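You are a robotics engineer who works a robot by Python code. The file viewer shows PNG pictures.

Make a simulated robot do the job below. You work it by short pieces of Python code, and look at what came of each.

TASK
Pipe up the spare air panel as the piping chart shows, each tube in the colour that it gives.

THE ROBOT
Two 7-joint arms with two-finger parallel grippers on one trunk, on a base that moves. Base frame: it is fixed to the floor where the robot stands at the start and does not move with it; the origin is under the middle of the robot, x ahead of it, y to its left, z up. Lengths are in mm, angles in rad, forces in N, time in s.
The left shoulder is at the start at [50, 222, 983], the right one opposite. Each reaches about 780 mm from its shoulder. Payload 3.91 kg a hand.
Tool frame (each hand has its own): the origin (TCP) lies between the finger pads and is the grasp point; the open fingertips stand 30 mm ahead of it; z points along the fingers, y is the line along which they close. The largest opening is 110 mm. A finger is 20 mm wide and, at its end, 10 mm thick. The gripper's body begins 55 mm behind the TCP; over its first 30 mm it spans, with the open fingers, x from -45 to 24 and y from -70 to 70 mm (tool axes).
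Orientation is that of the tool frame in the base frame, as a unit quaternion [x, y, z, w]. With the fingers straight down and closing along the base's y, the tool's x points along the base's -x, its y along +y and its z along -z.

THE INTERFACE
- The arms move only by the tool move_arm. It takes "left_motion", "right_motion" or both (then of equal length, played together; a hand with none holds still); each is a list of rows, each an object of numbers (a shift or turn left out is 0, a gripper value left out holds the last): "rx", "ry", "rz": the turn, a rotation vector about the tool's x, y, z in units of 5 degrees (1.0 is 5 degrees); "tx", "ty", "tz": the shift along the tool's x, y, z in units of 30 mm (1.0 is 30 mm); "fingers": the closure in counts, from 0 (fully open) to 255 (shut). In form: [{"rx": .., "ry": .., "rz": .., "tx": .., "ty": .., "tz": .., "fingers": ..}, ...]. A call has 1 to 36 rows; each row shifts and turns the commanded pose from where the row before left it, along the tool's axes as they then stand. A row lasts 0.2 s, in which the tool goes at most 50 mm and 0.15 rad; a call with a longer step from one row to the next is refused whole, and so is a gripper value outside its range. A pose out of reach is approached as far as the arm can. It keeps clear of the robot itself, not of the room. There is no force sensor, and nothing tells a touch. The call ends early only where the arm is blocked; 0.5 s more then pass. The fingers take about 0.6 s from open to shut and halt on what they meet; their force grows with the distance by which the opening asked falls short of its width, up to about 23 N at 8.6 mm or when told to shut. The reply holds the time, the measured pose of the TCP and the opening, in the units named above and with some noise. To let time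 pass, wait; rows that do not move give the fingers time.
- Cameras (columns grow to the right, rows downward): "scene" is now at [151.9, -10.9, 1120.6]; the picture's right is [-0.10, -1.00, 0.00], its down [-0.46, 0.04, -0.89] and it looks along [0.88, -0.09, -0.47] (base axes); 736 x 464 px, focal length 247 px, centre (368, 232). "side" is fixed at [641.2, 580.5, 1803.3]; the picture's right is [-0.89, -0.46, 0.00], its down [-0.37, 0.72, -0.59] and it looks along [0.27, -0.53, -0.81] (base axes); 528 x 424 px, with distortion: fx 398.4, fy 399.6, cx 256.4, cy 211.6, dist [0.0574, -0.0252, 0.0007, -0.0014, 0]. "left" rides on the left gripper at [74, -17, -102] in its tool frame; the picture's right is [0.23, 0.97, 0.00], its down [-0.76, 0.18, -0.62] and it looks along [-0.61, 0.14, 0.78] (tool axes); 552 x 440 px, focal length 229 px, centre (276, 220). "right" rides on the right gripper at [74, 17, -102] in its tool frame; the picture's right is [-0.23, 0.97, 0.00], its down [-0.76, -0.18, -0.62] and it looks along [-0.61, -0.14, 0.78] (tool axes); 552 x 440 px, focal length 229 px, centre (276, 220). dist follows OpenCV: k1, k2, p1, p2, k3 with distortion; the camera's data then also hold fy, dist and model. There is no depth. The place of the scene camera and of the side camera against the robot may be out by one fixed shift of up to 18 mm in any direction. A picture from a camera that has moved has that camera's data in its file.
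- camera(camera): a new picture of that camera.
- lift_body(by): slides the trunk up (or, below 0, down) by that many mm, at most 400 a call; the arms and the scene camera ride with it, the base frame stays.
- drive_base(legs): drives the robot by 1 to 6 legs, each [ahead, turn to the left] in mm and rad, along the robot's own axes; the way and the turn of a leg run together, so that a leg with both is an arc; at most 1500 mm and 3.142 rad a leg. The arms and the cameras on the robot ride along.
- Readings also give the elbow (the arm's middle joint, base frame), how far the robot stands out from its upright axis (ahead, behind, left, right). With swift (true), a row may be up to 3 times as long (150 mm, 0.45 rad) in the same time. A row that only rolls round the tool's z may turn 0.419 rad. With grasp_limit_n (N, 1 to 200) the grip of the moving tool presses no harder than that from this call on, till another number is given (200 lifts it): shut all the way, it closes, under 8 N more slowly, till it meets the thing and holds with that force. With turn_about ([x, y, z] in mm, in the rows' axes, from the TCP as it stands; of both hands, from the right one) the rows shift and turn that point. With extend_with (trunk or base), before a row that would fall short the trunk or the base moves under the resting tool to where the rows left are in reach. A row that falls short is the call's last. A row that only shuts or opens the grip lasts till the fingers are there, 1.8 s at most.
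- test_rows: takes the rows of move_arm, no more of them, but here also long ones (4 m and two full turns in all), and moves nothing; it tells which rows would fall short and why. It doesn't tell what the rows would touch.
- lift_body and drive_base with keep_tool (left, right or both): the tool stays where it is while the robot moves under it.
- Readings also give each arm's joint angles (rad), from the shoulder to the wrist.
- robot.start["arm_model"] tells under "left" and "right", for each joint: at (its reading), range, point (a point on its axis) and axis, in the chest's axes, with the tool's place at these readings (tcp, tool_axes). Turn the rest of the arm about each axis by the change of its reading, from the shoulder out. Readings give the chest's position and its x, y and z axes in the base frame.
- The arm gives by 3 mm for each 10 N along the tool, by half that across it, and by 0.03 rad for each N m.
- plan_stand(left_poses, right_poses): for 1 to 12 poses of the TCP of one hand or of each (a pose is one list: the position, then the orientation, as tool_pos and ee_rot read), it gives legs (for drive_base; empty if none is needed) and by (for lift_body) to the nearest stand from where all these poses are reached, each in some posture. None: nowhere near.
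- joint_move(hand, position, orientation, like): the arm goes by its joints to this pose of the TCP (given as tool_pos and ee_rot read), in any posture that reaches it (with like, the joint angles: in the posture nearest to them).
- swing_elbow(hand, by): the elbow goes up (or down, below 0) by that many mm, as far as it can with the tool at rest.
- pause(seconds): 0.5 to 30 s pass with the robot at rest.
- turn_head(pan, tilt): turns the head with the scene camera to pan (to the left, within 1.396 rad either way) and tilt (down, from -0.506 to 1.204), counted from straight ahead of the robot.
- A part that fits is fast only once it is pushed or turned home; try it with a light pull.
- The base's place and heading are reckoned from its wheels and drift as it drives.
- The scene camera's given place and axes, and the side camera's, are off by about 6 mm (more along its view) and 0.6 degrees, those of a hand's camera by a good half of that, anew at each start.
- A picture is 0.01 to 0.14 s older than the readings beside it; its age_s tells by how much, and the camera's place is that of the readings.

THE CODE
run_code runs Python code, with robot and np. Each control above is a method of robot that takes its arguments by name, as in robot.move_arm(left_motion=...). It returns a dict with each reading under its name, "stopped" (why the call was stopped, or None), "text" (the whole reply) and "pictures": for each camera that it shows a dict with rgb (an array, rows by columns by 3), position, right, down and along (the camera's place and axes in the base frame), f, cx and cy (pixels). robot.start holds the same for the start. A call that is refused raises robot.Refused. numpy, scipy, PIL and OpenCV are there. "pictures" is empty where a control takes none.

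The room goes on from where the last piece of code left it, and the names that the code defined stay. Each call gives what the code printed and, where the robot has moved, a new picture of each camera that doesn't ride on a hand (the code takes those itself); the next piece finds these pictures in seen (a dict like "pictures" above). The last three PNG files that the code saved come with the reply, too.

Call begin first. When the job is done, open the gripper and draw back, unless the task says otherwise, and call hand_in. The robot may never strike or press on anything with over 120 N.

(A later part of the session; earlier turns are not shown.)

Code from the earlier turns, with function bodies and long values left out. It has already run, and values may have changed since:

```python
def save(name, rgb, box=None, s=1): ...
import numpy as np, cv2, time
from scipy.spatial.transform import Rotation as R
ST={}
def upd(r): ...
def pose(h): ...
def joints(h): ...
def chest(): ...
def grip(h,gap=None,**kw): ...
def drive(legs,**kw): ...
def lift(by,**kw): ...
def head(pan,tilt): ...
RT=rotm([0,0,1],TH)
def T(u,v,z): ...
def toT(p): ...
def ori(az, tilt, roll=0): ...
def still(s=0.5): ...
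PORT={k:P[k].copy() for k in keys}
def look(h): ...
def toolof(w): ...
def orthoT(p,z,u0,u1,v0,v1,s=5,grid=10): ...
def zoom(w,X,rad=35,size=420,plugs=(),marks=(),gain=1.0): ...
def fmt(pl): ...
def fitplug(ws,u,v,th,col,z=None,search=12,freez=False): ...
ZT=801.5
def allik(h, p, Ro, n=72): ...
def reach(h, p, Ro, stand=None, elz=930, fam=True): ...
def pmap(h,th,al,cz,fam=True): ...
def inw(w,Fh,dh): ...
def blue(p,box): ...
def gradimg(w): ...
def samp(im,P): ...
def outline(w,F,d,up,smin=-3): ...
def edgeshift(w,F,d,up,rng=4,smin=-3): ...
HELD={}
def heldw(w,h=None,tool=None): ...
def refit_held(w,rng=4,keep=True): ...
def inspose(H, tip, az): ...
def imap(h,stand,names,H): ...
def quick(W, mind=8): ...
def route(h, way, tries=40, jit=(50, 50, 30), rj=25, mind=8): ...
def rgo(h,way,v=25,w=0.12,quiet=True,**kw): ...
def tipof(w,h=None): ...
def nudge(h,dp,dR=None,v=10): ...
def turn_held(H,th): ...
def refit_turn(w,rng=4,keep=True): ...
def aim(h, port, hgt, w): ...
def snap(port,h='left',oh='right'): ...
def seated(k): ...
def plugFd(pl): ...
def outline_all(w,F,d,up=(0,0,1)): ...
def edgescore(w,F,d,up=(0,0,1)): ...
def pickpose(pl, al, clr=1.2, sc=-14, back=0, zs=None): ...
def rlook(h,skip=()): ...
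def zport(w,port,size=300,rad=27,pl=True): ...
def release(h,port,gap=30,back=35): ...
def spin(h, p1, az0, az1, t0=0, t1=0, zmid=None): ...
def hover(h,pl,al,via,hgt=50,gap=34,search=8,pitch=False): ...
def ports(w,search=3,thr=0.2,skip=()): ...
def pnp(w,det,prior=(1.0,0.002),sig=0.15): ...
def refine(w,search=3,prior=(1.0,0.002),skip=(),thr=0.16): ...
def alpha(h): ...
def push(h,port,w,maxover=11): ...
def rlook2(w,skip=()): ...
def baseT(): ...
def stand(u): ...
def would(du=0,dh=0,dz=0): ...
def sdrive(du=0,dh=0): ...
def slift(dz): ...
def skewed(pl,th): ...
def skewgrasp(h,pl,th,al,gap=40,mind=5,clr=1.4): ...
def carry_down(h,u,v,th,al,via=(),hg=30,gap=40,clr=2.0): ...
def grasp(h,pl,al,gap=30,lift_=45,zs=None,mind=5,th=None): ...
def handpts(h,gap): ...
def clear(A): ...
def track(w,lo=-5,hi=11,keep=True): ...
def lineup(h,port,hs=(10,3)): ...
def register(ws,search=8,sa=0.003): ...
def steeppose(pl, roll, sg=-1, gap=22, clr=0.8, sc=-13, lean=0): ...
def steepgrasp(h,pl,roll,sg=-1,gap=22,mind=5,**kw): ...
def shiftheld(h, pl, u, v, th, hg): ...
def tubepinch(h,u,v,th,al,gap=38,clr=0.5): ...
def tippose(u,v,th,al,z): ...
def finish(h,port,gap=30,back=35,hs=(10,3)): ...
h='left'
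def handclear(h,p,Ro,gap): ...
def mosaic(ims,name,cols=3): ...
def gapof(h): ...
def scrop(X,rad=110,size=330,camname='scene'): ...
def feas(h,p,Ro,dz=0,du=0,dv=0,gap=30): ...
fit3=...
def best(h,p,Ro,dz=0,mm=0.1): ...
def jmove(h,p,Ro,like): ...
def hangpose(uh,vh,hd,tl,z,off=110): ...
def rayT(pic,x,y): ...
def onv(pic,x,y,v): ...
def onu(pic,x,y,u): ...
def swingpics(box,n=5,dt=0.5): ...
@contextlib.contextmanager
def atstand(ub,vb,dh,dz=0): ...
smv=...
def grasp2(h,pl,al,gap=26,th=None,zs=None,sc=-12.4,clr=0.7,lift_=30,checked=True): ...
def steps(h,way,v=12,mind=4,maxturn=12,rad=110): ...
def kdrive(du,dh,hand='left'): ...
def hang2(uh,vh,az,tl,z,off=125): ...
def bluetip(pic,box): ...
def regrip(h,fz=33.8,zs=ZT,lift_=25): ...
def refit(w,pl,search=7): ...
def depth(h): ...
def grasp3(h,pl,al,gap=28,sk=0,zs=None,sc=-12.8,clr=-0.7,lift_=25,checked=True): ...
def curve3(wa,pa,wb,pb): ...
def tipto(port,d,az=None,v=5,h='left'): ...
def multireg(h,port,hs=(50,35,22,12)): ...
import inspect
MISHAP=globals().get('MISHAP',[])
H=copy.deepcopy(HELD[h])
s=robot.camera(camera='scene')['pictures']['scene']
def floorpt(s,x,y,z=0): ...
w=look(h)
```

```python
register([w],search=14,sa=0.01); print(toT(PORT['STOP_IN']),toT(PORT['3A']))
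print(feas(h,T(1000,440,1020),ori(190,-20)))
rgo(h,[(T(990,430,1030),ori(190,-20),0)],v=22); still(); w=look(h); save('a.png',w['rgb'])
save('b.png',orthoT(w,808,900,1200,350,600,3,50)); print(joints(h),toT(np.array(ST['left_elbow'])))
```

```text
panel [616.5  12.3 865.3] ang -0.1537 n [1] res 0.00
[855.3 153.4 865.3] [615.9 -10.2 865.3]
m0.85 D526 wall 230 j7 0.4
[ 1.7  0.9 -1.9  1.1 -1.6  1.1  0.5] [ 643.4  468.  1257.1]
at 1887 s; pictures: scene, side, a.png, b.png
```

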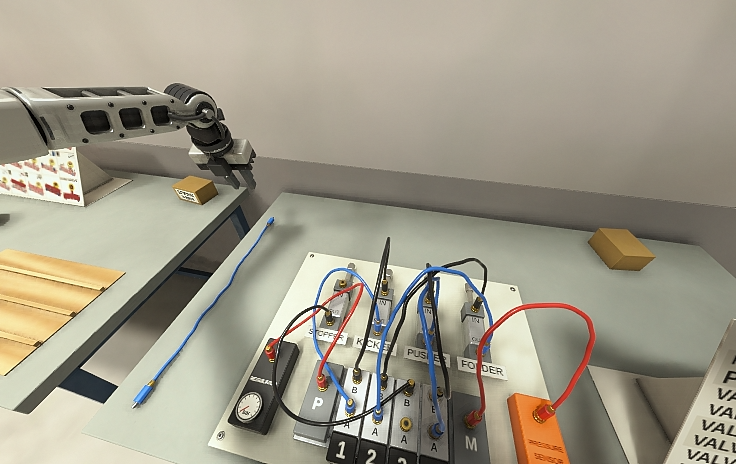

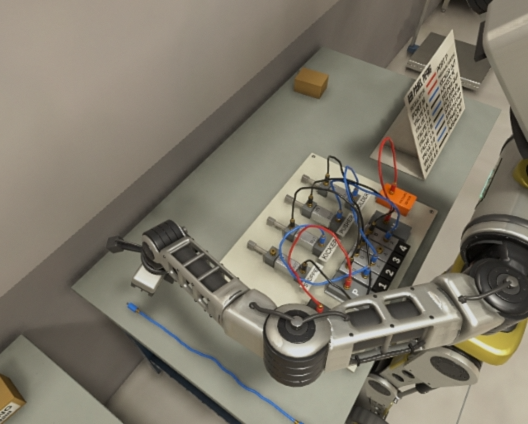

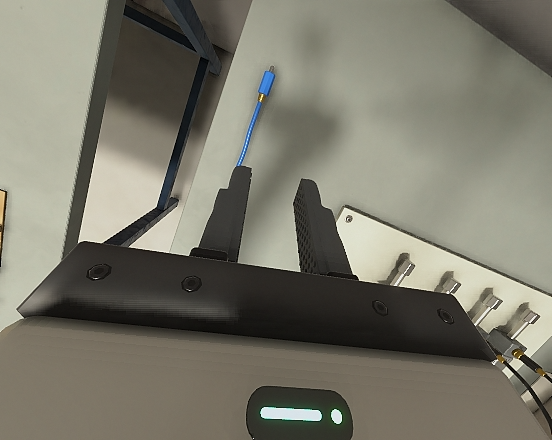

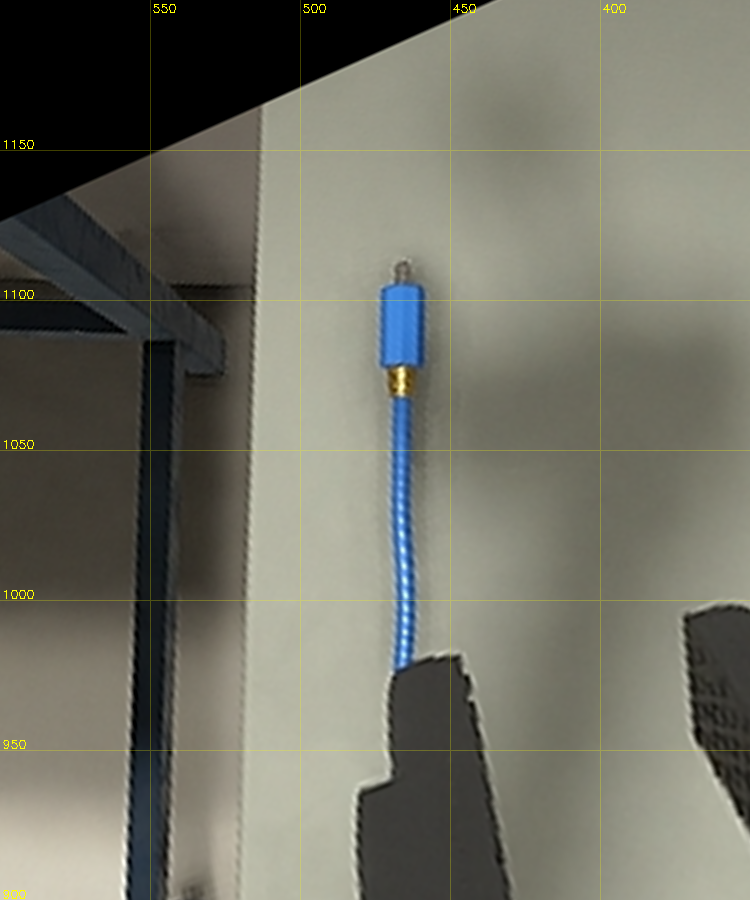

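```python
pl=fitplug([w],1091,466,-1,'blue',search=5); pl=fit3([w],pl,pitch=False); print(fmt(pl))
for dz in (0,-60,-100,-140):
    print('dz',dz,would(0,0,dz))
    for al in (38,43):
        p,Ro=pickpose(pl,al,sc=-12.8,clr=-0.7); print('  ',al,feas(h,p,Ro,dz=dz),'|',feas(h,p+[0,0,40],Ro,dz=dz))
    for az in (200,220,240):
        p,Ro=inspose(H,PORT['STOP_IN'],az); print('  az',az,feas(h,p,Ro,dz=dz),'|',feas(h,p+[0,0,50],Ro,dz=dz),handclear(h,p-[0,0,12],Ro,30) if dz==0 else '')
```

```text
{'u': 1090.9, 'v': 465.9, 'th': -1.2, 'pit': 0.0, 'z': 808.5, 'col': 'blue', 'score': 6.7}
dz 0 {}
   38 D609 | D590
   43 D611 | D594
  az 200 m0.38 D573 panel 81 j7 0.6 | m0.37 D558 panel 125 j7 0.7 (np.float64(72.4), [24.0, 0.0, -55.0, 0.0], [922.0, 178.0, 920.0])
  az 220 m0.57 D549 panel 79 j7 1.0 | m0.55 D534 panel 124 j7 1.0 (np.float64(69.5), [24.0, 0.0, -55.0, 0.0], [910.0, 200.0, 920.0])
  az 240 m0.77 D515 panel 79 j7 1.4 | m0.75 D499 panel 124 j7 1.4 (np.float64(70.0), [24.0, 0.0, -55.0, 0.0], [891.0, 215.0, 920.0])
dz -60 {}
   38 m0.36 D582 panel 110 j7 -0.7 | m0.63 D566 panel 121 j7 -0.3
   43 D586 | m0.55 D572 panel 125 j7 -0.3
  az 200 m0.37 D556 panel 81 j7 0.7 | m0.34 D547 panel 125 j7 0.8 
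  az 220 m0.54 D531 panel 79 j7 1.1 | m0.51 D521 panel 124 j7 1.1 
  az 240 m0.74 D497 panel 79 j7 1.4 | m0.70 D486 panel 124 j7 1.5 
dz -100 {}
   38 m0.63 D566 panel 110 j7 -0.3 | m0.77 D554 panel 121 j7 -0.1
   43 m0.55 D572 panel 111 j7 -0.3 | m0.71 D560 panel 125 j7 -0.1
  az 200 m0.34 D548 panel 81 j7 0.8 | m0.29 D542 panel 125 j7 0.8 
  az 220 m0.51 D523 panel 79 j7 1.1 | m0.48 D516 panel 124 j7 1.1 
  az 240 m0.71 D488 panel 79 j7 1.5 | m0.66 D481 panel 124 j7 1.5 
dz -140 {}
   38 m0.77 D554 panel 110 j7 -0.1 | m0.87 D543 panel 121 j7 -0.0
   43 m0.71 D560 panel 111 j7 -0.1 | m0.80 D551 panel 125 j7 -0.1
  az 200 m0.30 D543 panel 81 j7 0.8 | m0.26 D541 panel 125 j7 0.8 
  az 220 m0.49 D517 panel 79 j7 1.1 | m0.42 D515 panel 124 j7 1.2 
  az 240 m0.67 D482 panel 79 j7 1.5 | m0.62 D479 panel 124 j7 1.5
at 1887 s; pictures: none, as the robot has not moved
```

```python
lift(-100,keep_tool='left'); print(chest()[0])
p,Ro=pickpose(pl,40,sc=-12.8,clr=-0.7)
rgo(h,[(T(1040,455,950),ori(183,-38),1),(p+[0,0,40],Ro,0)],v=20)
still(); w=look(h); pl=refit(w,pl); print(fmt(pl),toT(np.array(ST['left_elbow'])),joints(h))
ims=grasp3(h,pl,40,lift_=16); mosaic(ims,'a.png',cols=len(ims)); print(toT(np.array(ST['left_elbow'])),joints(h))
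```

```text
chest [387.6, -22.0, 1138.4] None
[ 387.6  -22.  1138.4]
{'u': 1089.9, 'v': 465.9, 'th': 0.3, 'pit': 0.0, 'z': 808.5, 'col': 'blue', 'score': 5.5} [ 657.7  447.9 1080. ] [ 1.3  0.8 -1.7  0.8 -1.4  0.4 -0.1]
it 1 gap 13.8 tcp z 827.9 want 827.7 F [ 2.6  0.2 33.2] shift [-0.8  0.2] q 4.6 depth 7.5
lift 6 gap 13.8 turn -0.5 dy 0.0 q 4.8 alpha 40.0
lift 10 gap 13.8 turn -0.5 dy 0.0 q 5.4 alpha 40.0
[ 659.5  436.5 1068. ] [ 1.3  0.8 -1.7  0.7 -1.4  0.3 -0.1]
at 1900 s; pictures: scene, side, a.png
```

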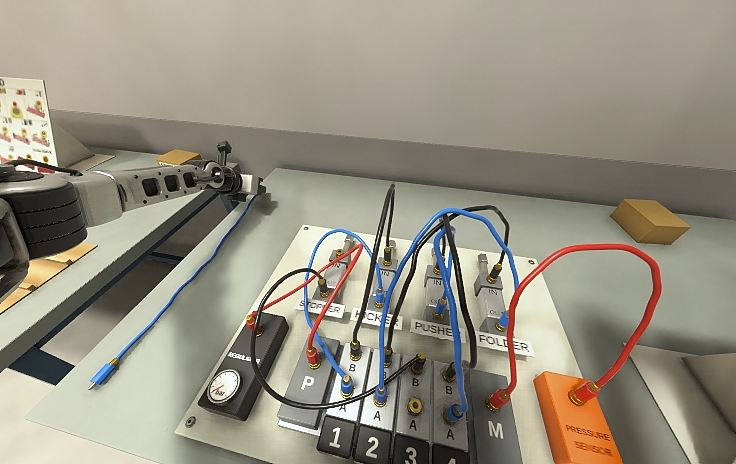

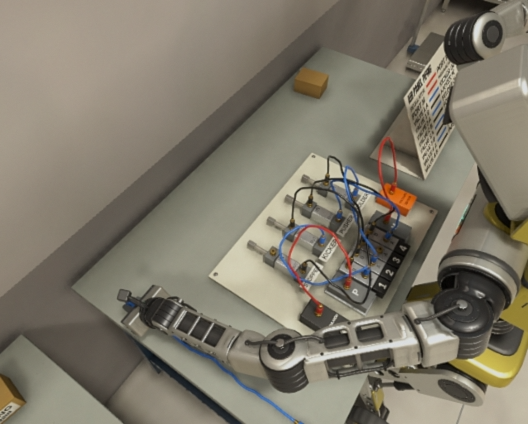

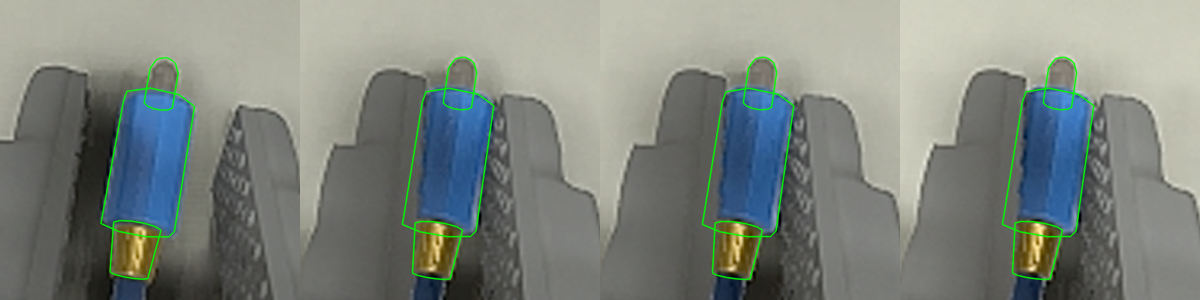

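```python
print('near',floorpt(seen['scene'],103,375,808))
way=[(T(1066,440,862),ori(178,-43)),(T(1040,385,892),ori(178,-26)),(T(1000,320,922),ori(183,-6)),(T(955,255,945),ori(195,14))]
for p,Ro in way: print(feas(h,p,Ro),handclear(h,p,Ro,14))
steps(h,way,v=7,rad=260)
```

```text
near [583. 485. 808.]
m0.83 D548 panel 101 j7 0.0 (np.float64(101.5), [-45.0, 72.0, -55.0, 0.0], [993.0, 371.0, 872.0])
m0.93 D537 panel 111 j7 0.2 (np.float64(111.9), [-45.0, 72.0, -55.0, 0.0], [973.0, 315.0, 922.0])
m0.68 D542 panel 149 j7 0.4 (np.float64(150.0), [-45.0, 72.0, -55.0, 0.0], [953.0, 245.0, 972.0])
m0.42 D556 panel 159 j7 0.6 (np.float64(159.4), [-45.0, 72.0, -55.0, 0.0], [944.0, 178.0, 1009.0])
[1065.  439.  862.] turn -2.0 dy -0.3 q 1.4 alpha 40.0 gap 0.2
stop
at 1902 s; pictures: scene, side, a.png
```

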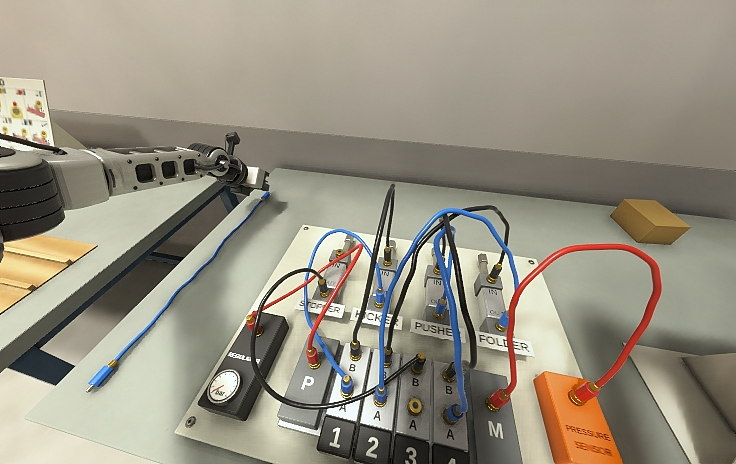

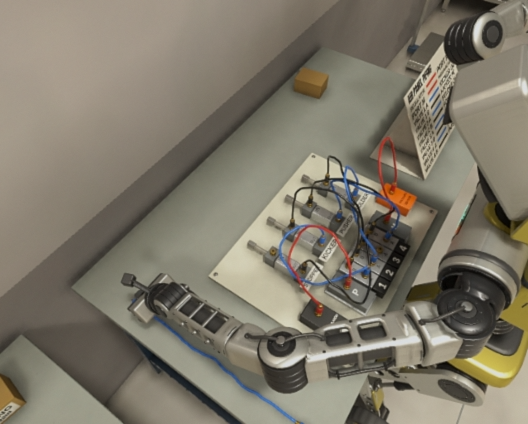

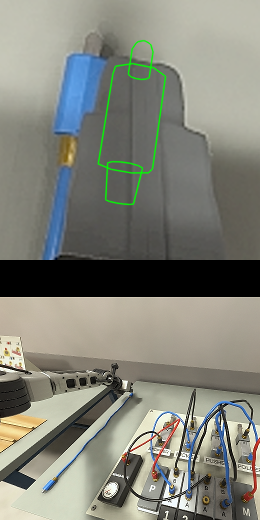

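```python
MISHAP.append('blue B2 plug slipped from ~3cm at 1902')
grip(h,30); nudge(h,np.array([0,0,12.]),v=8); still(); w=look(h); save('b.png',w['rgb'])
save('a.png',orthoT(w,808,1020,1150,400,520,5,25))
print(toT(pose(h)[0]))
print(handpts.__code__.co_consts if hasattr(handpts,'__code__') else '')
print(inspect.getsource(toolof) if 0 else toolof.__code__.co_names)
```

```text
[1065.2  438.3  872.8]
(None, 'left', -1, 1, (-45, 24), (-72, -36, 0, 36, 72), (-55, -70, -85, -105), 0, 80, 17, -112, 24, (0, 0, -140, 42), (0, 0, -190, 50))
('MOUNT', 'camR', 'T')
at 1904 s; pictures: scene, side, b.png, a.png
```

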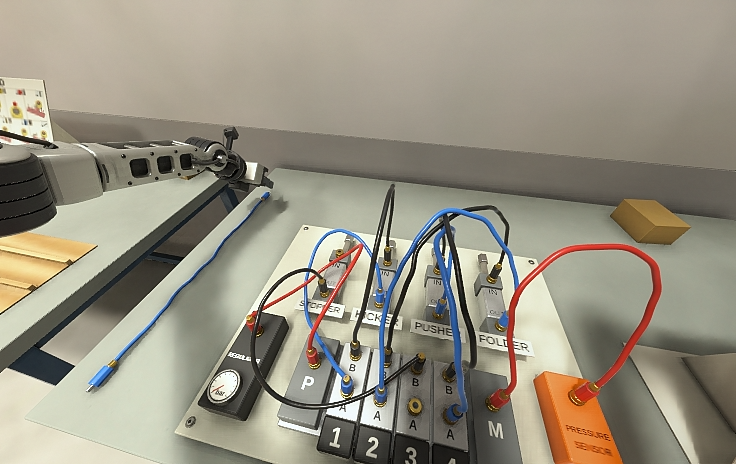

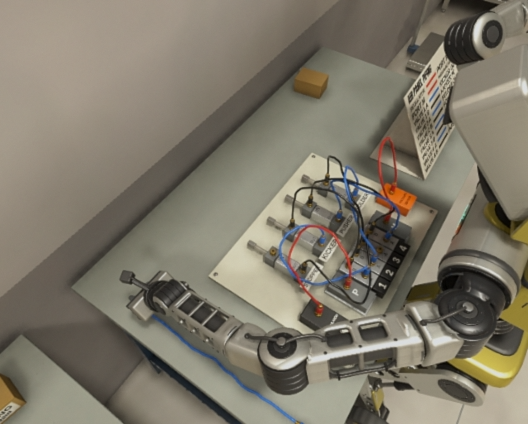

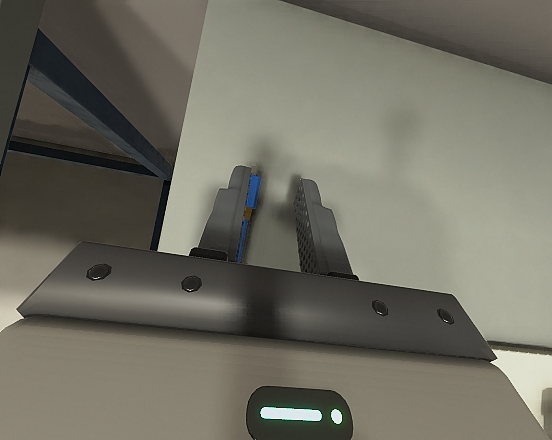

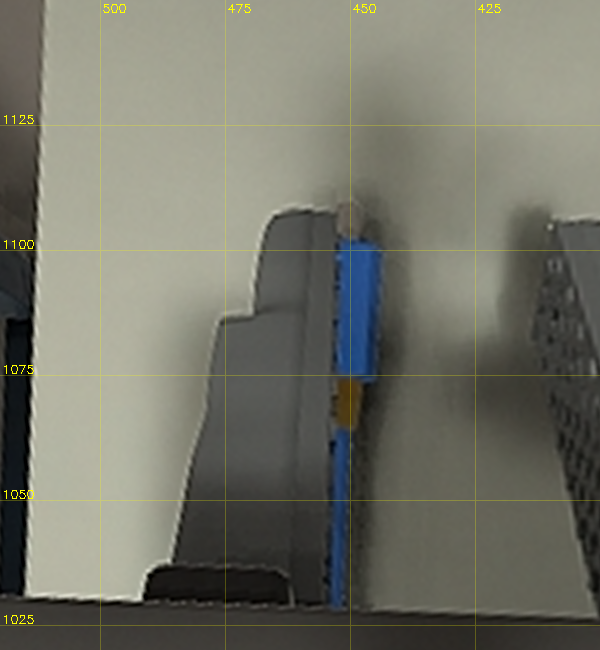

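```python
pl=dict(u=1087,v=451,th=-3,pit=0.0,z=808.5,col='blue')
p,Ro=pickpose(pl,42,sc=-12.8,clr=-0.7); smv(h,p+[0,0,20],Ro,v=10,mind=4); still(); w=look(h); pl=refit(w,pl); print(fmt(pl))
p,Ro=pickpose(pl,42,sc=-12.8,clr=2.0); tp,tR=toolof(w); nudge(h,p-tp,Ro@tR.T,v=5); still(1.0)
p0,R0=pose(h); print('start',toT(p0),'clr 2 at',p[2])
dn=R0.T@np.array([0,0,-0.8])/30
for i in range(8):
    upd(robot.move_arm(left_motion=[{'tx':dn[0],'ty':dn[1],'tz':dn[2]}])); still(0.6); q,Rq=pose(h)
    print('cmd %.1f got %.2f'%(-0.8*(i+1),q[2]-p0[2]),'corner z %.2f'%((q+Rq@[-10,0,30])[2]-ZT),np.degrees(R.from_matrix(R0.T@Rq).as_rotvec()).round(2))
    if q[2]-p0[2]>-0.8*(i+1)+1.6: break
w=look(h); save('a.png',zoom(w,plugFd(pl)[0]-10*plugFd(pl)[1],size=500,rad=35,gain=1.3,plugs=[plugFd(pl)]))
```

```text
{'u': 1087.5, 'v': 451.9, 'th': -2.5, 'pit': 0.0, 'z': 808.5, 'col': 'blue', 'score': 5.6}
start [1072.5  451.8  831.5] clr 2 at 831.0053664455397
cmd -0.8 got -0.90 corner z 1.57 [0. 0. 0.]
cmd -1.6 got -1.90 corner z 0.57 [0. 0. 0.]
cmd -2.4 got -3.60 corner z -1.13 [0. 0. 0.]
cmd -3.2 got -3.60 corner z -1.13 [0. 0. 0.]
cmd -4.0 got -2.90 corner z -0.41 [0.1 0.1 0.1]
cmd -4.8 got -2.90 corner z -0.41 [0.2 0.1 0.1]
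at 1914 s; pictures: scene, side, a.png
```

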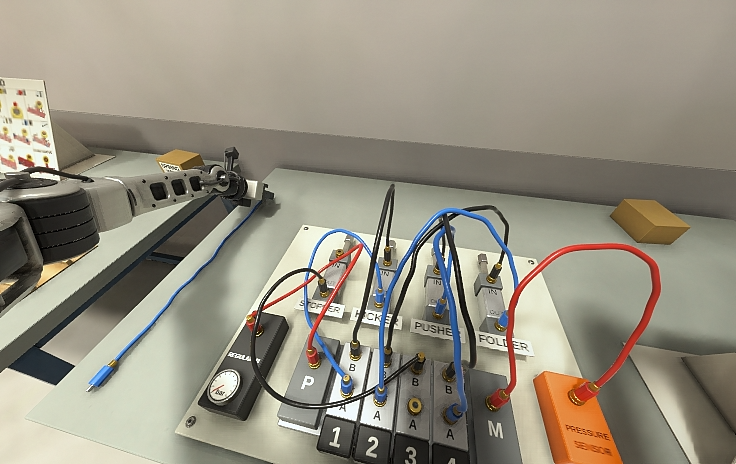

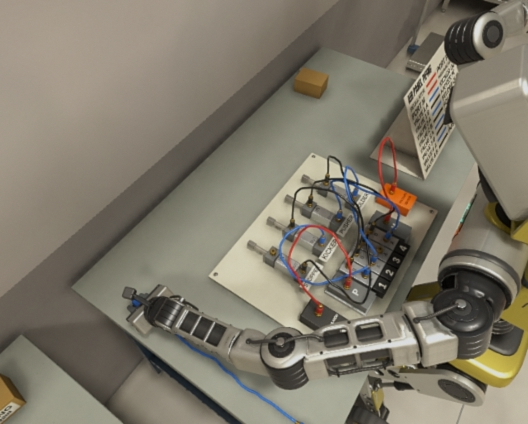

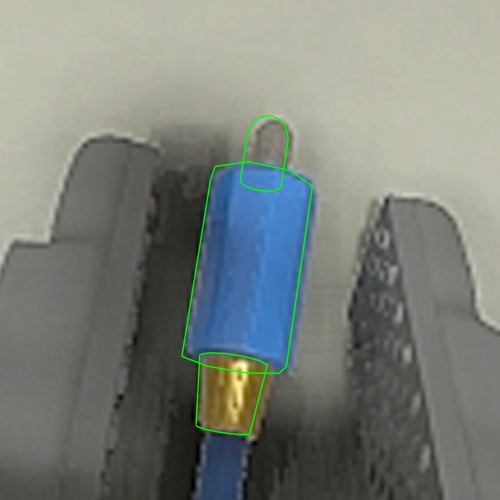

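```python
nudge(h,np.array([0,0,14.]),v=6); still(); w=look(h); pl=refit(w,pl); print(fmt(pl))
ims=grasp3(h,pl,42,lift_=11); mosaic(ims,'b.png',cols=len(ims))
def trial(h,moves,v=6):
    p0,R0=pose(h); A=[]
    for dp,rv in moves:
        R1=R.from_rotvec(RT@np.radians(rv)).as_matrix()@R0; p,Ro=pose(h)
        nudge(h,p0+RT@np.array(dp,float)-p,R1@Ro.T,v=v); still(0.5); w=look(h); g=ST[h+'_finger_gap']; print(dp,rv,track(w,keep=False),'gap',g)
        A.append(zoom(w,heldw(w)[0]-13*heldw(w)[1],size=300,rad=26,gain=1.3,plugs=[heldw(w)]))
        if g<11: print('LOST'); break
    mosaic(A,'a.png',cols=min(len(A),4)); return g>11
if ST[h+'_finger_gap']>11: trial(h,[([0,-8,2],[0,0,0]),([-2,-16,4],[0,3,0]),([-4,-26,6],[0,6,-1]),([-7,-38,9],[0,9,-2])])
```

```text
{'u': 1088.2, 'v': 451.9, 'th': -2.3, 'pit': 0.0, 'z': 808.5, 'col': 'blue', 'score': 5.6}
it 1 gap 13.5 tcp z 828.1 want 828.3 F [ 3.5 -0.  33. ] shift [-1.2 -0. ] q 4.4 depth 8.0
lift 6 gap 13.5 turn -1.2 dy 0.0 q 4.3 alpha 42.2
lift 5 gap 13.5 turn -1.2 dy 0.0 q 4.4 alpha 42.2
[0, -8, 2] [0, 0, 0] turn -1.2 dy 0.0 q 4.5 alpha 42.2 gap 13.5
[-2, -16, 4] [0, 3, 0] turn -1.2 dy 0.0 q 3.6 alpha 42.2 gap 13.5
[-4, -26, 6] [0, 6, -1] turn -1.2 dy 0.0 q 3.7 alpha 42.2 gap 13.5
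[-7, -38, 9] [0, 9, -2] turn -2.0 dy 0.0 q 3.5 alpha 42.2 gap 13.5
at 1928 s; pictures: scene, side, b.png, a.png
```

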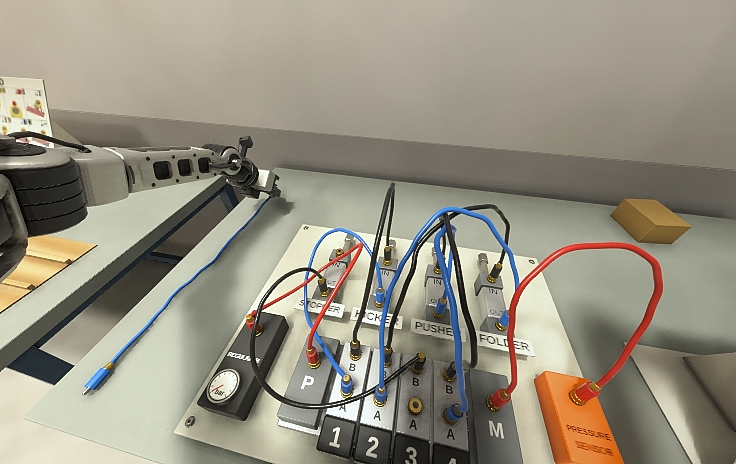

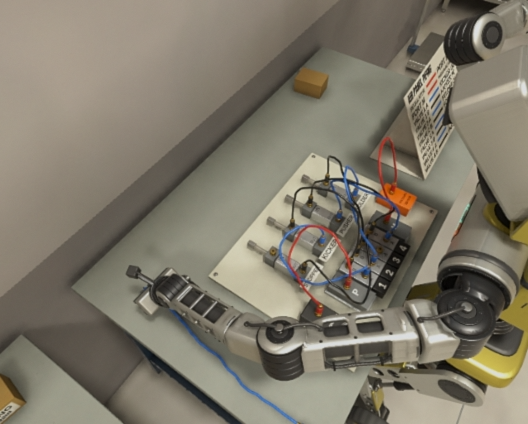

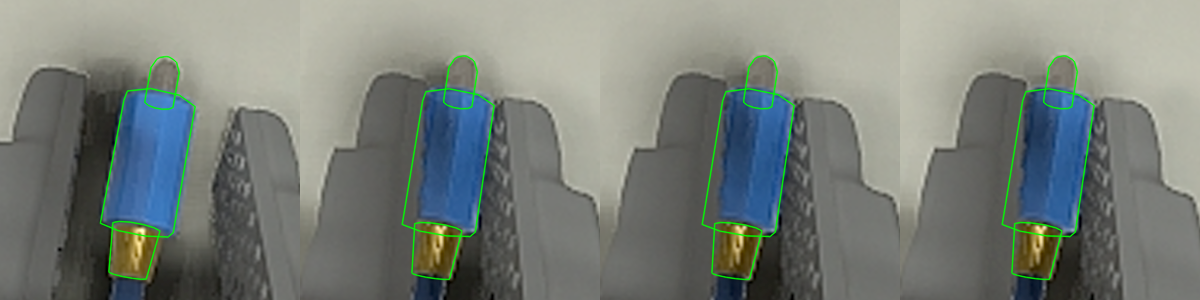

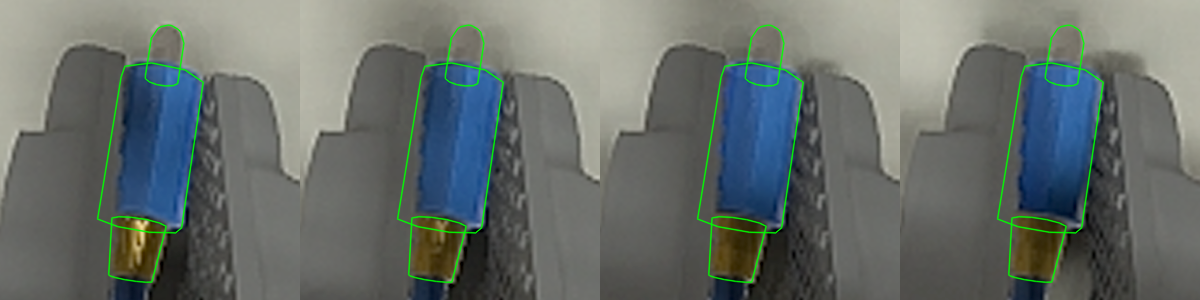

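```python
print(toT(pose(h)[0]))
way=[(T(1052,385,868),ori(176,-32)),(T(1032,350,892),ori(177,-20)),(T(1003,305,918),ori(183,-5)),(T(958,250,942),ori(195,14))]
for p,Ro in way: print(feas(h,p,Ro),handclear(h,p,Ro,14))
steps(h,way,v=6,rad=260)
```

```text
[1065.9  414.1  846.7]
m0.91 D539 panel 83 j7 0.2 (np.float64(83.1), [-45.0, 72.0, -55.0, 0.0], [980.0, 318.0, 891.0])
m0.92 D539 panel 115 j7 0.3 (np.float64(115.3), [-45.0, 72.0, -55.0, 0.0], [967.0, 281.0, 928.0])
m0.68 D547 panel 143 j7 0.4 (np.float64(143.5), [-45.0, 72.0, -55.0, 0.0], [957.0, 231.0, 969.0])
m0.42 D559 panel 157 j7 0.6 (np.float64(157.5), [-45.0, 36.0, -55.0, 0.0], [938.0, 207.0, 1006.0])
[1053.  385.  868.] turn -1.2 dy 0.0 q 3.3 alpha 42.2 gap 13.5
[1032.  351.  894.] turn -3.5 dy 0.0 q 3.5 alpha 42.2 gap 13.5
[1003.  304.  918.] turn -3.5 dy -0.3 q 3.4 alpha 42.2 gap 13.5
[958. 251. 941.] turn -1.2 dy 0.0 q 7.6 alpha 42.2 gap 13.5
at 1940 s; pictures: scene, side, a.png
```

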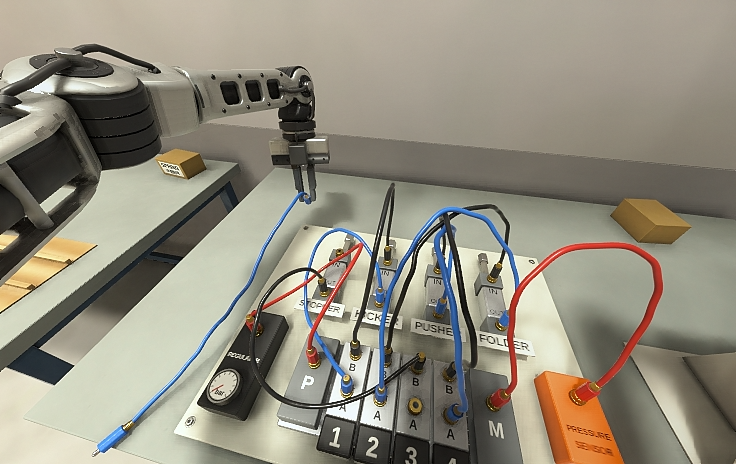

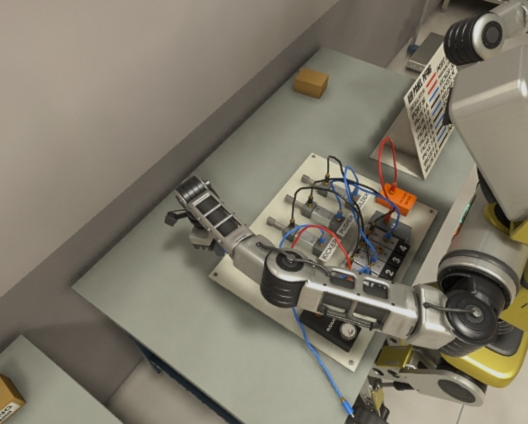

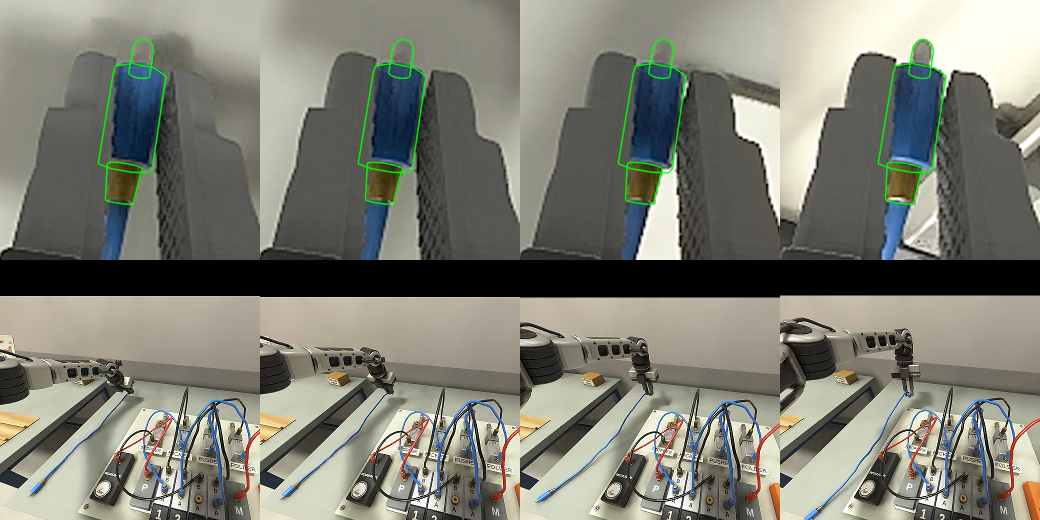

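```python
print('near',floorpt(seen['scene'],110,440,808),floorpt(seen['scene'],95,453,808),'corner',floorpt(seen['scene'],24,419,801.5))
for az in (150,165,180,200,220):
    p,Ro=inspose(HELD[h],PORT['STOP_IN'],az); print('  az',az,feas(h,p,Ro),'|',feas(h,p+[0,0,50],Ro),handclear(h,p-[0,0,12],Ro,30))
print(joints(h))
```

```text
near [516. 398. 808.] [501. 406. 808.] corner [514. 549. 802.]
  az 150 m0.08 D573 plugs 33 j7 -0.0 | m0.05 D567 plugs 77 j7 -0.0 (np.float64(26.1), [24.0, 72.0, -55.0, 0.0], [884.0, 54.0, 915.0])
  az 165 m0.06 D577 plugs 53 j7 0.1 | m0.02 D571 plugs 88 j7 -0.2 (np.float64(49.3), [24.0, 72.0, -55.0, 0.0], [908.0, 65.0, 915.0])
  az 180 m0.11 D575 plugs 75 j7 0.3 | m0.07 D569 plugs 103 j7 0.4 (np.float64(64.6), [-45.0, 72.0, -55.0, 0.0], [878.0, 81.0, 961.0])
  az 200 m0.25 D560 panel 79 j7 0.7 | m0.22 D554 panel 121 j7 0.7 (np.float64(70.4), [24.0, 0.0, -55.0, 0.0], [925.0, 179.0, 915.0])
  az 220 m0.45 D533 panel 76 j7 1.1 | m0.42 D527 panel 120 j7 1.1 (np.float64(67.2), [24.0, 0.0, -55.0, 0.0], [912.0, 201.0, 915.0])
[ 1.7  0.4 -1.9  0.8 -1.2  1.6  0.6]
at 1940 s; pictures: none, as the robot has not moved
```

```python
way=[(T(965,238,942),ori(178,14)),(T(965,225,942),ori(162,14))]
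for p,Ro in way: print(feas(h,p,Ro),handclear(h,p,Ro,14))
steps(h,way,v=5,rad=420)
```

```text
m0.38 D568 panel 151 j7 0.3 (np.float64(151.7), [-45.0, 72.0, -55.0, 0.0], [932.0, 167.0, 1006.0])
m0.38 D567 panel 145 j7 0.0 (np.float64(145.7), [-45.0, 72.0, -55.0, 0.0], [914.0, 166.0, 1006.0])
[965. 238. 942.] turn -1.2 dy 0.0 q 7.2 alpha 42.2 gap 13.5
[967. 225. 943.] turn -1.2 dy 0.0 q 5.8 alpha 42.2 gap 13.5
at 1943 s; pictures: scene, side, a.png
```

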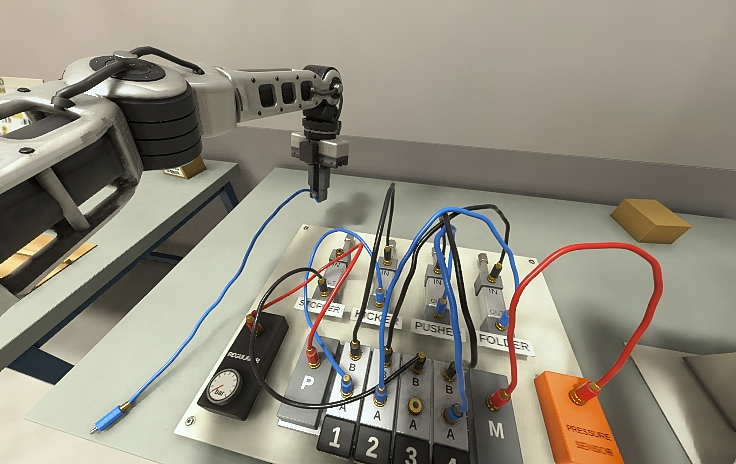

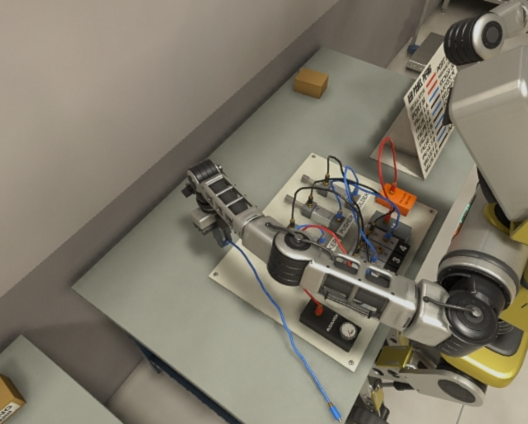

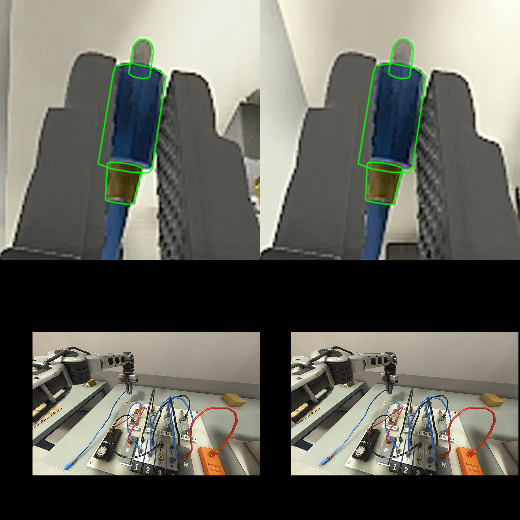

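```python
print('near',floorpt(seen['scene'],108,421,808))
way=[(T(958,208,945),ori(145,15)),(T(945,190,950),ori(128,18))]
for p,Ro in way: print(feas(h,p,Ro),handclear(h,p,Ro,14))
steps(h,way,v=5,rad=420)
```

```text
near [533. 421. 808.]
m0.40 D559 plugs 141 j7 -0.2 (np.float64(141.1), [24.0, 72.0, -55.0, 0.0], [947.0, 128.0, 992.0])
m0.37 D548 plugs 118 j7 -0.3 (np.float64(118.7), [24.0, 72.0, -55.0, 0.0], [913.0, 114.0, 995.0])
[956. 208. 945.] turn -3.5 dy 0.0 q 5.1 alpha 42.2 gap 13.5
[946. 190. 950.] turn -0.5 dy -0.3 q 6.0 alpha 42.2 gap 13.5
at 1947 s; pictures: scene, side, a.png
```

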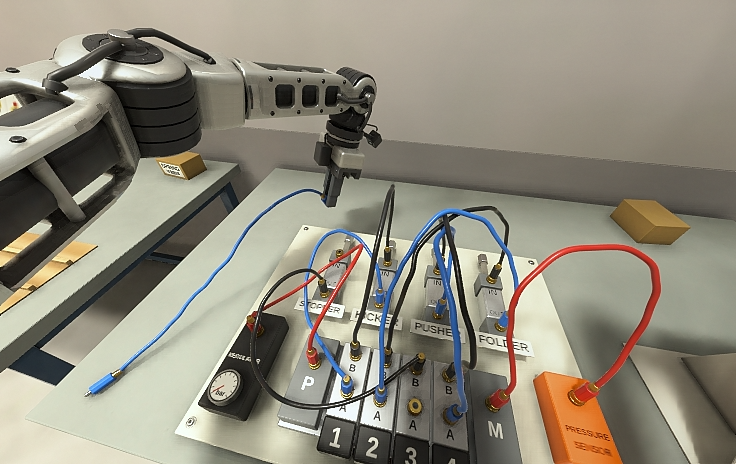

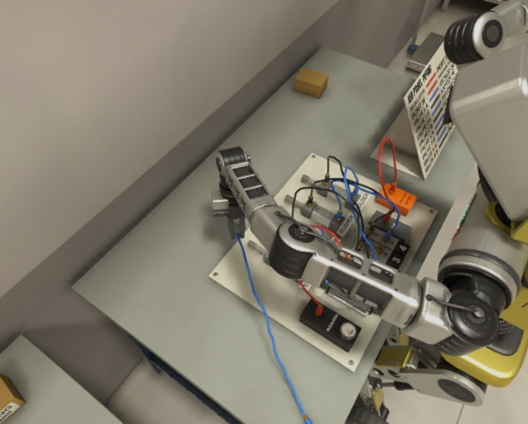

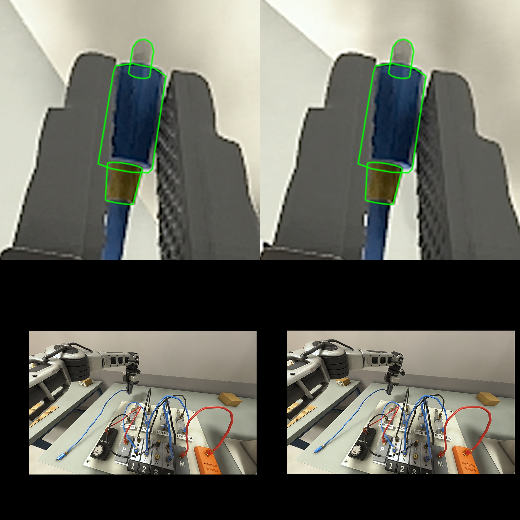

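```python
print('near',floorpt(seen['scene'],102,383,808))
pI,RI=inspose(HELD[h],PORT['STOP_IN']+[0,0,55],200)
way=[(T(918,178,955),ori(135,28)),(T(890,168,960),ori(165,39)),(pI,RI)]
for p,Ro in way: print(feas(h,p,Ro),handclear(h,p,Ro,14))
steps(h,way,v=5,rad=420)
```

```text
near [573. 477. 808.]
m0.25 D554 plugs 103 j7 -0.2 (np.float64(103.5), [24.0, 72.0, -55.0, 0.0], [900.0, 94.0, 992.0])
m0.04 D574 plugs 108 j7 -0.3 (np.float64(108.0), [24.0, 72.0, -55.0, 0.0], [923.0, 85.0, 988.0])
m0.22 D554 panel 126 j7 0.7 (np.float64(126.4), [24.0, 0.0, -55.0, 0.0], [925.0, 179.0, 982.0])
[919. 179. 956.] turn -1.2 dy 0.0 q 6.8 alpha 42.2 gap 13.5
[889. 167. 960.] turn -0.5 dy -0.3 q 5.2 alpha 42.2 gap 13.5
[873. 160. 956.] turn 7.8 dy 0.3 q 4.9 alpha 42.2 gap 13.5
at 1954 s; pictures: scene, side, a.png
```

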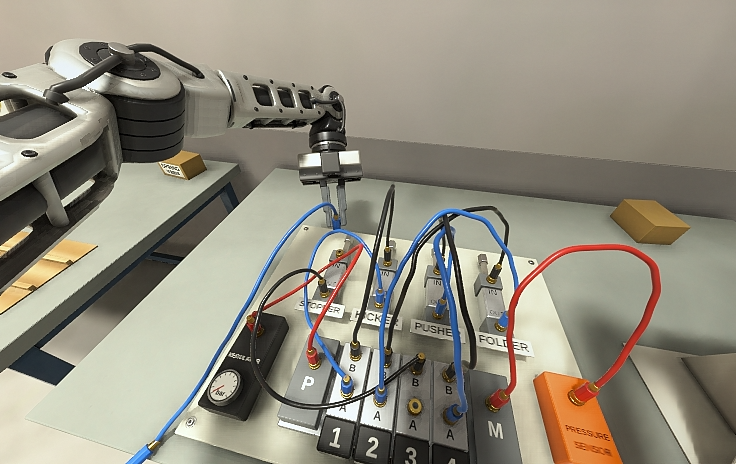

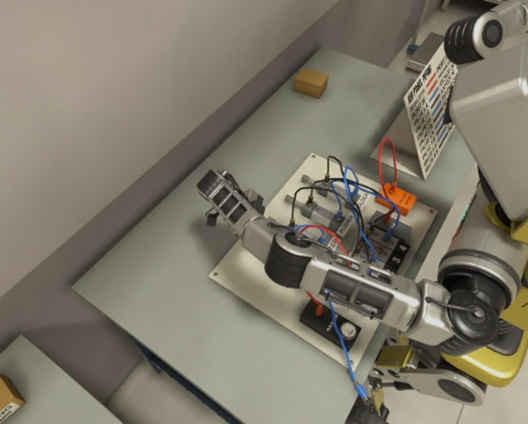

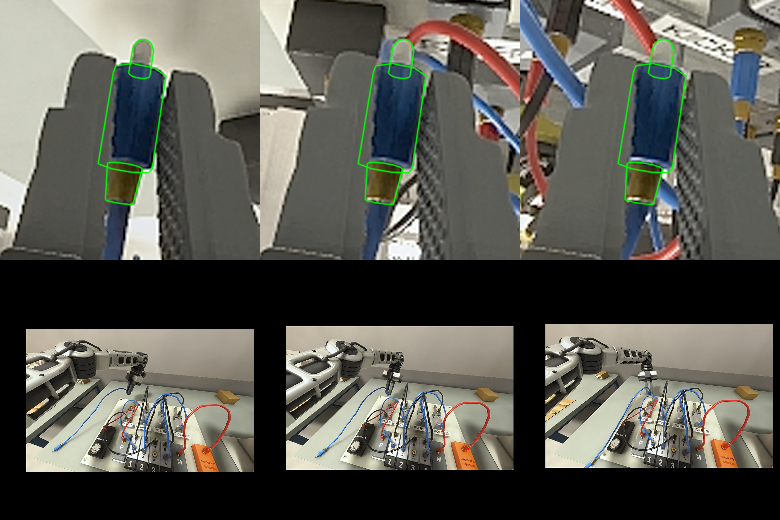

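```python
w=look(h); register([w],search=8,sa=0.005); w=rlook(h); print(list(w['det'].keys()),toT(tipof(w)-PORT['STOP_IN']))
save('b.png',w['rgb'])
multireg(h,'STOP_IN'); print(toT(PORT['STOP_IN']))
w=rlook(h); mosaic([zport(w,'STOP_IN'),zoom(w,heldw(w)[0]-13*heldw(w)[1],size=300,rad=26,gain=1.5,plugs=[heldw(w)])],'a.png',cols=2)
```

```text
panel [616.9  11.3 865.3] ang -0.1537 n [1] res 0.00
['STOP_IN'] [-1.3  0.1 54.3]
panel [618.5  12.4 865.3] ang -0.1537 n [1, 1, 1, 1] res 0.09
panel [618.5  12.4 865.3] ang -0.1537 n [1, 1, 1, 1] res 0.09
['turn 7.8 dy 0.3 q ', 'turn 3.2 dy -0.3 q', 'turn -1.2 dy 0.0 q', 'turn -0.5 dy 0.0 q']
[857.4 153.6 865.3]
at 1958 s; pictures: scene, side, b.png, a.png
```

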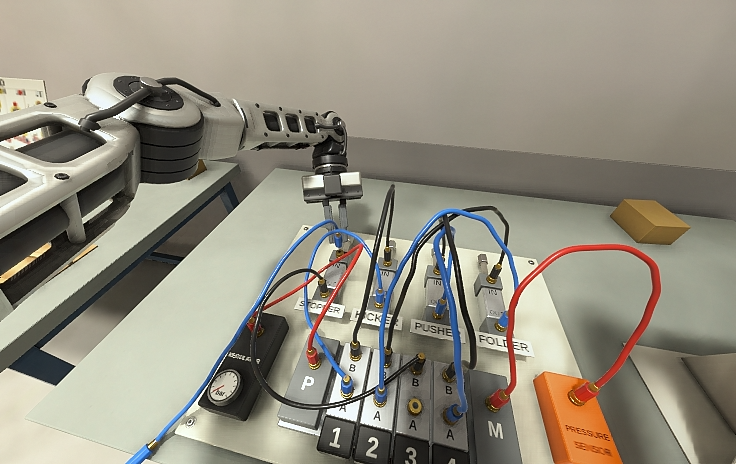

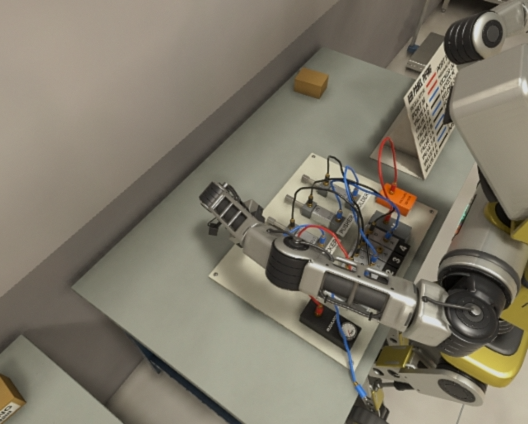

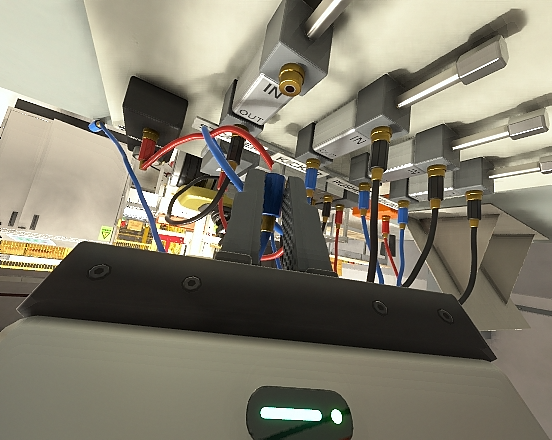

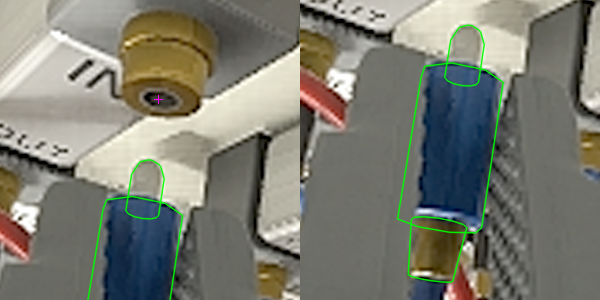

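```python
ok=finish(h,'STOP_IN')
```

```text
hover [ 1.   0.8 11. ] seen turn -0.5 dy 0.0 q 6.0 alpha 42.2 ports 1 True pnp [ 0.5  0.1 -1.1]
hover [-0.   0.8  2.4] seen turn 0.2 dy 0.0 q 6.2 alpha 42.2 ports 1 True pnp [-0.3  0.4  0.2]
-6 [-0.4 -0.2 -3.4] 0 | -11 [-0.6  0.4 -4.9] 0 | -15 [-1.   0.7 -9.1] 0 | press [-0.4  0.3 -9.6] 0 | pull [ 0.2  0.6 -9.1] 0 | gap 13.5
OK
at 1971 s; pictures: scene, side, a.png
```

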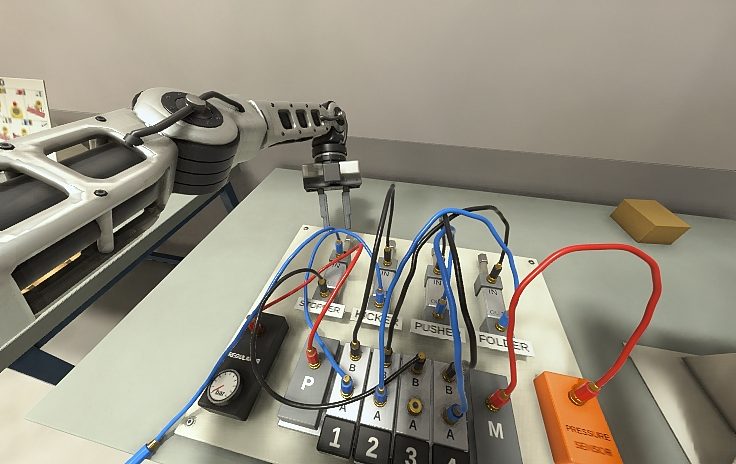

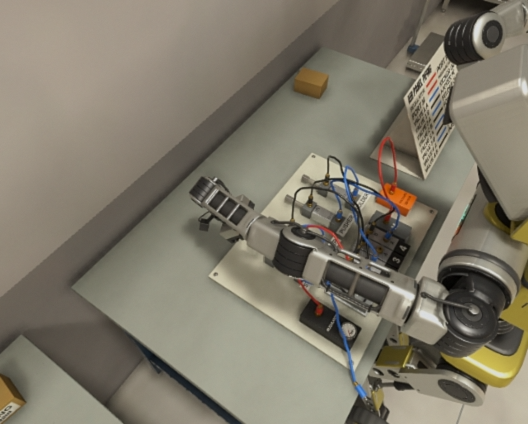

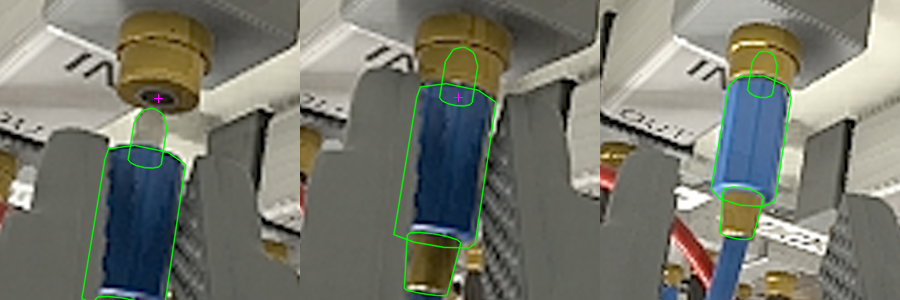

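```python
w=look(h)
ims=[zoom(w,PORT[k]+[0,0,8],size=420,rad=26,gain=1.4) for k in ('STOP_IN','KICK_IN','STOP_OUT')]
mosaic(ims,'a.png',cols=3); print(toT(pose(h)[0]))
rgo(h,[(T(925,190,985),ori(205,35),0),(T(915,260,1100),ori(210,10),0)],v=20)
lift(100); print(toT(pose(h)[0]),joints(h)); head(0.7,1.0)
```

```text
[896.1 167.7 924.6]
chest [388.5, -23.5, 1237.7] None
[ 917.1  262.8 1198. ] [ 2.1  0.5 -2.2  1.1 -0.9  1.7  0.9]
at 1976 s; pictures: scene, side, a.png
```

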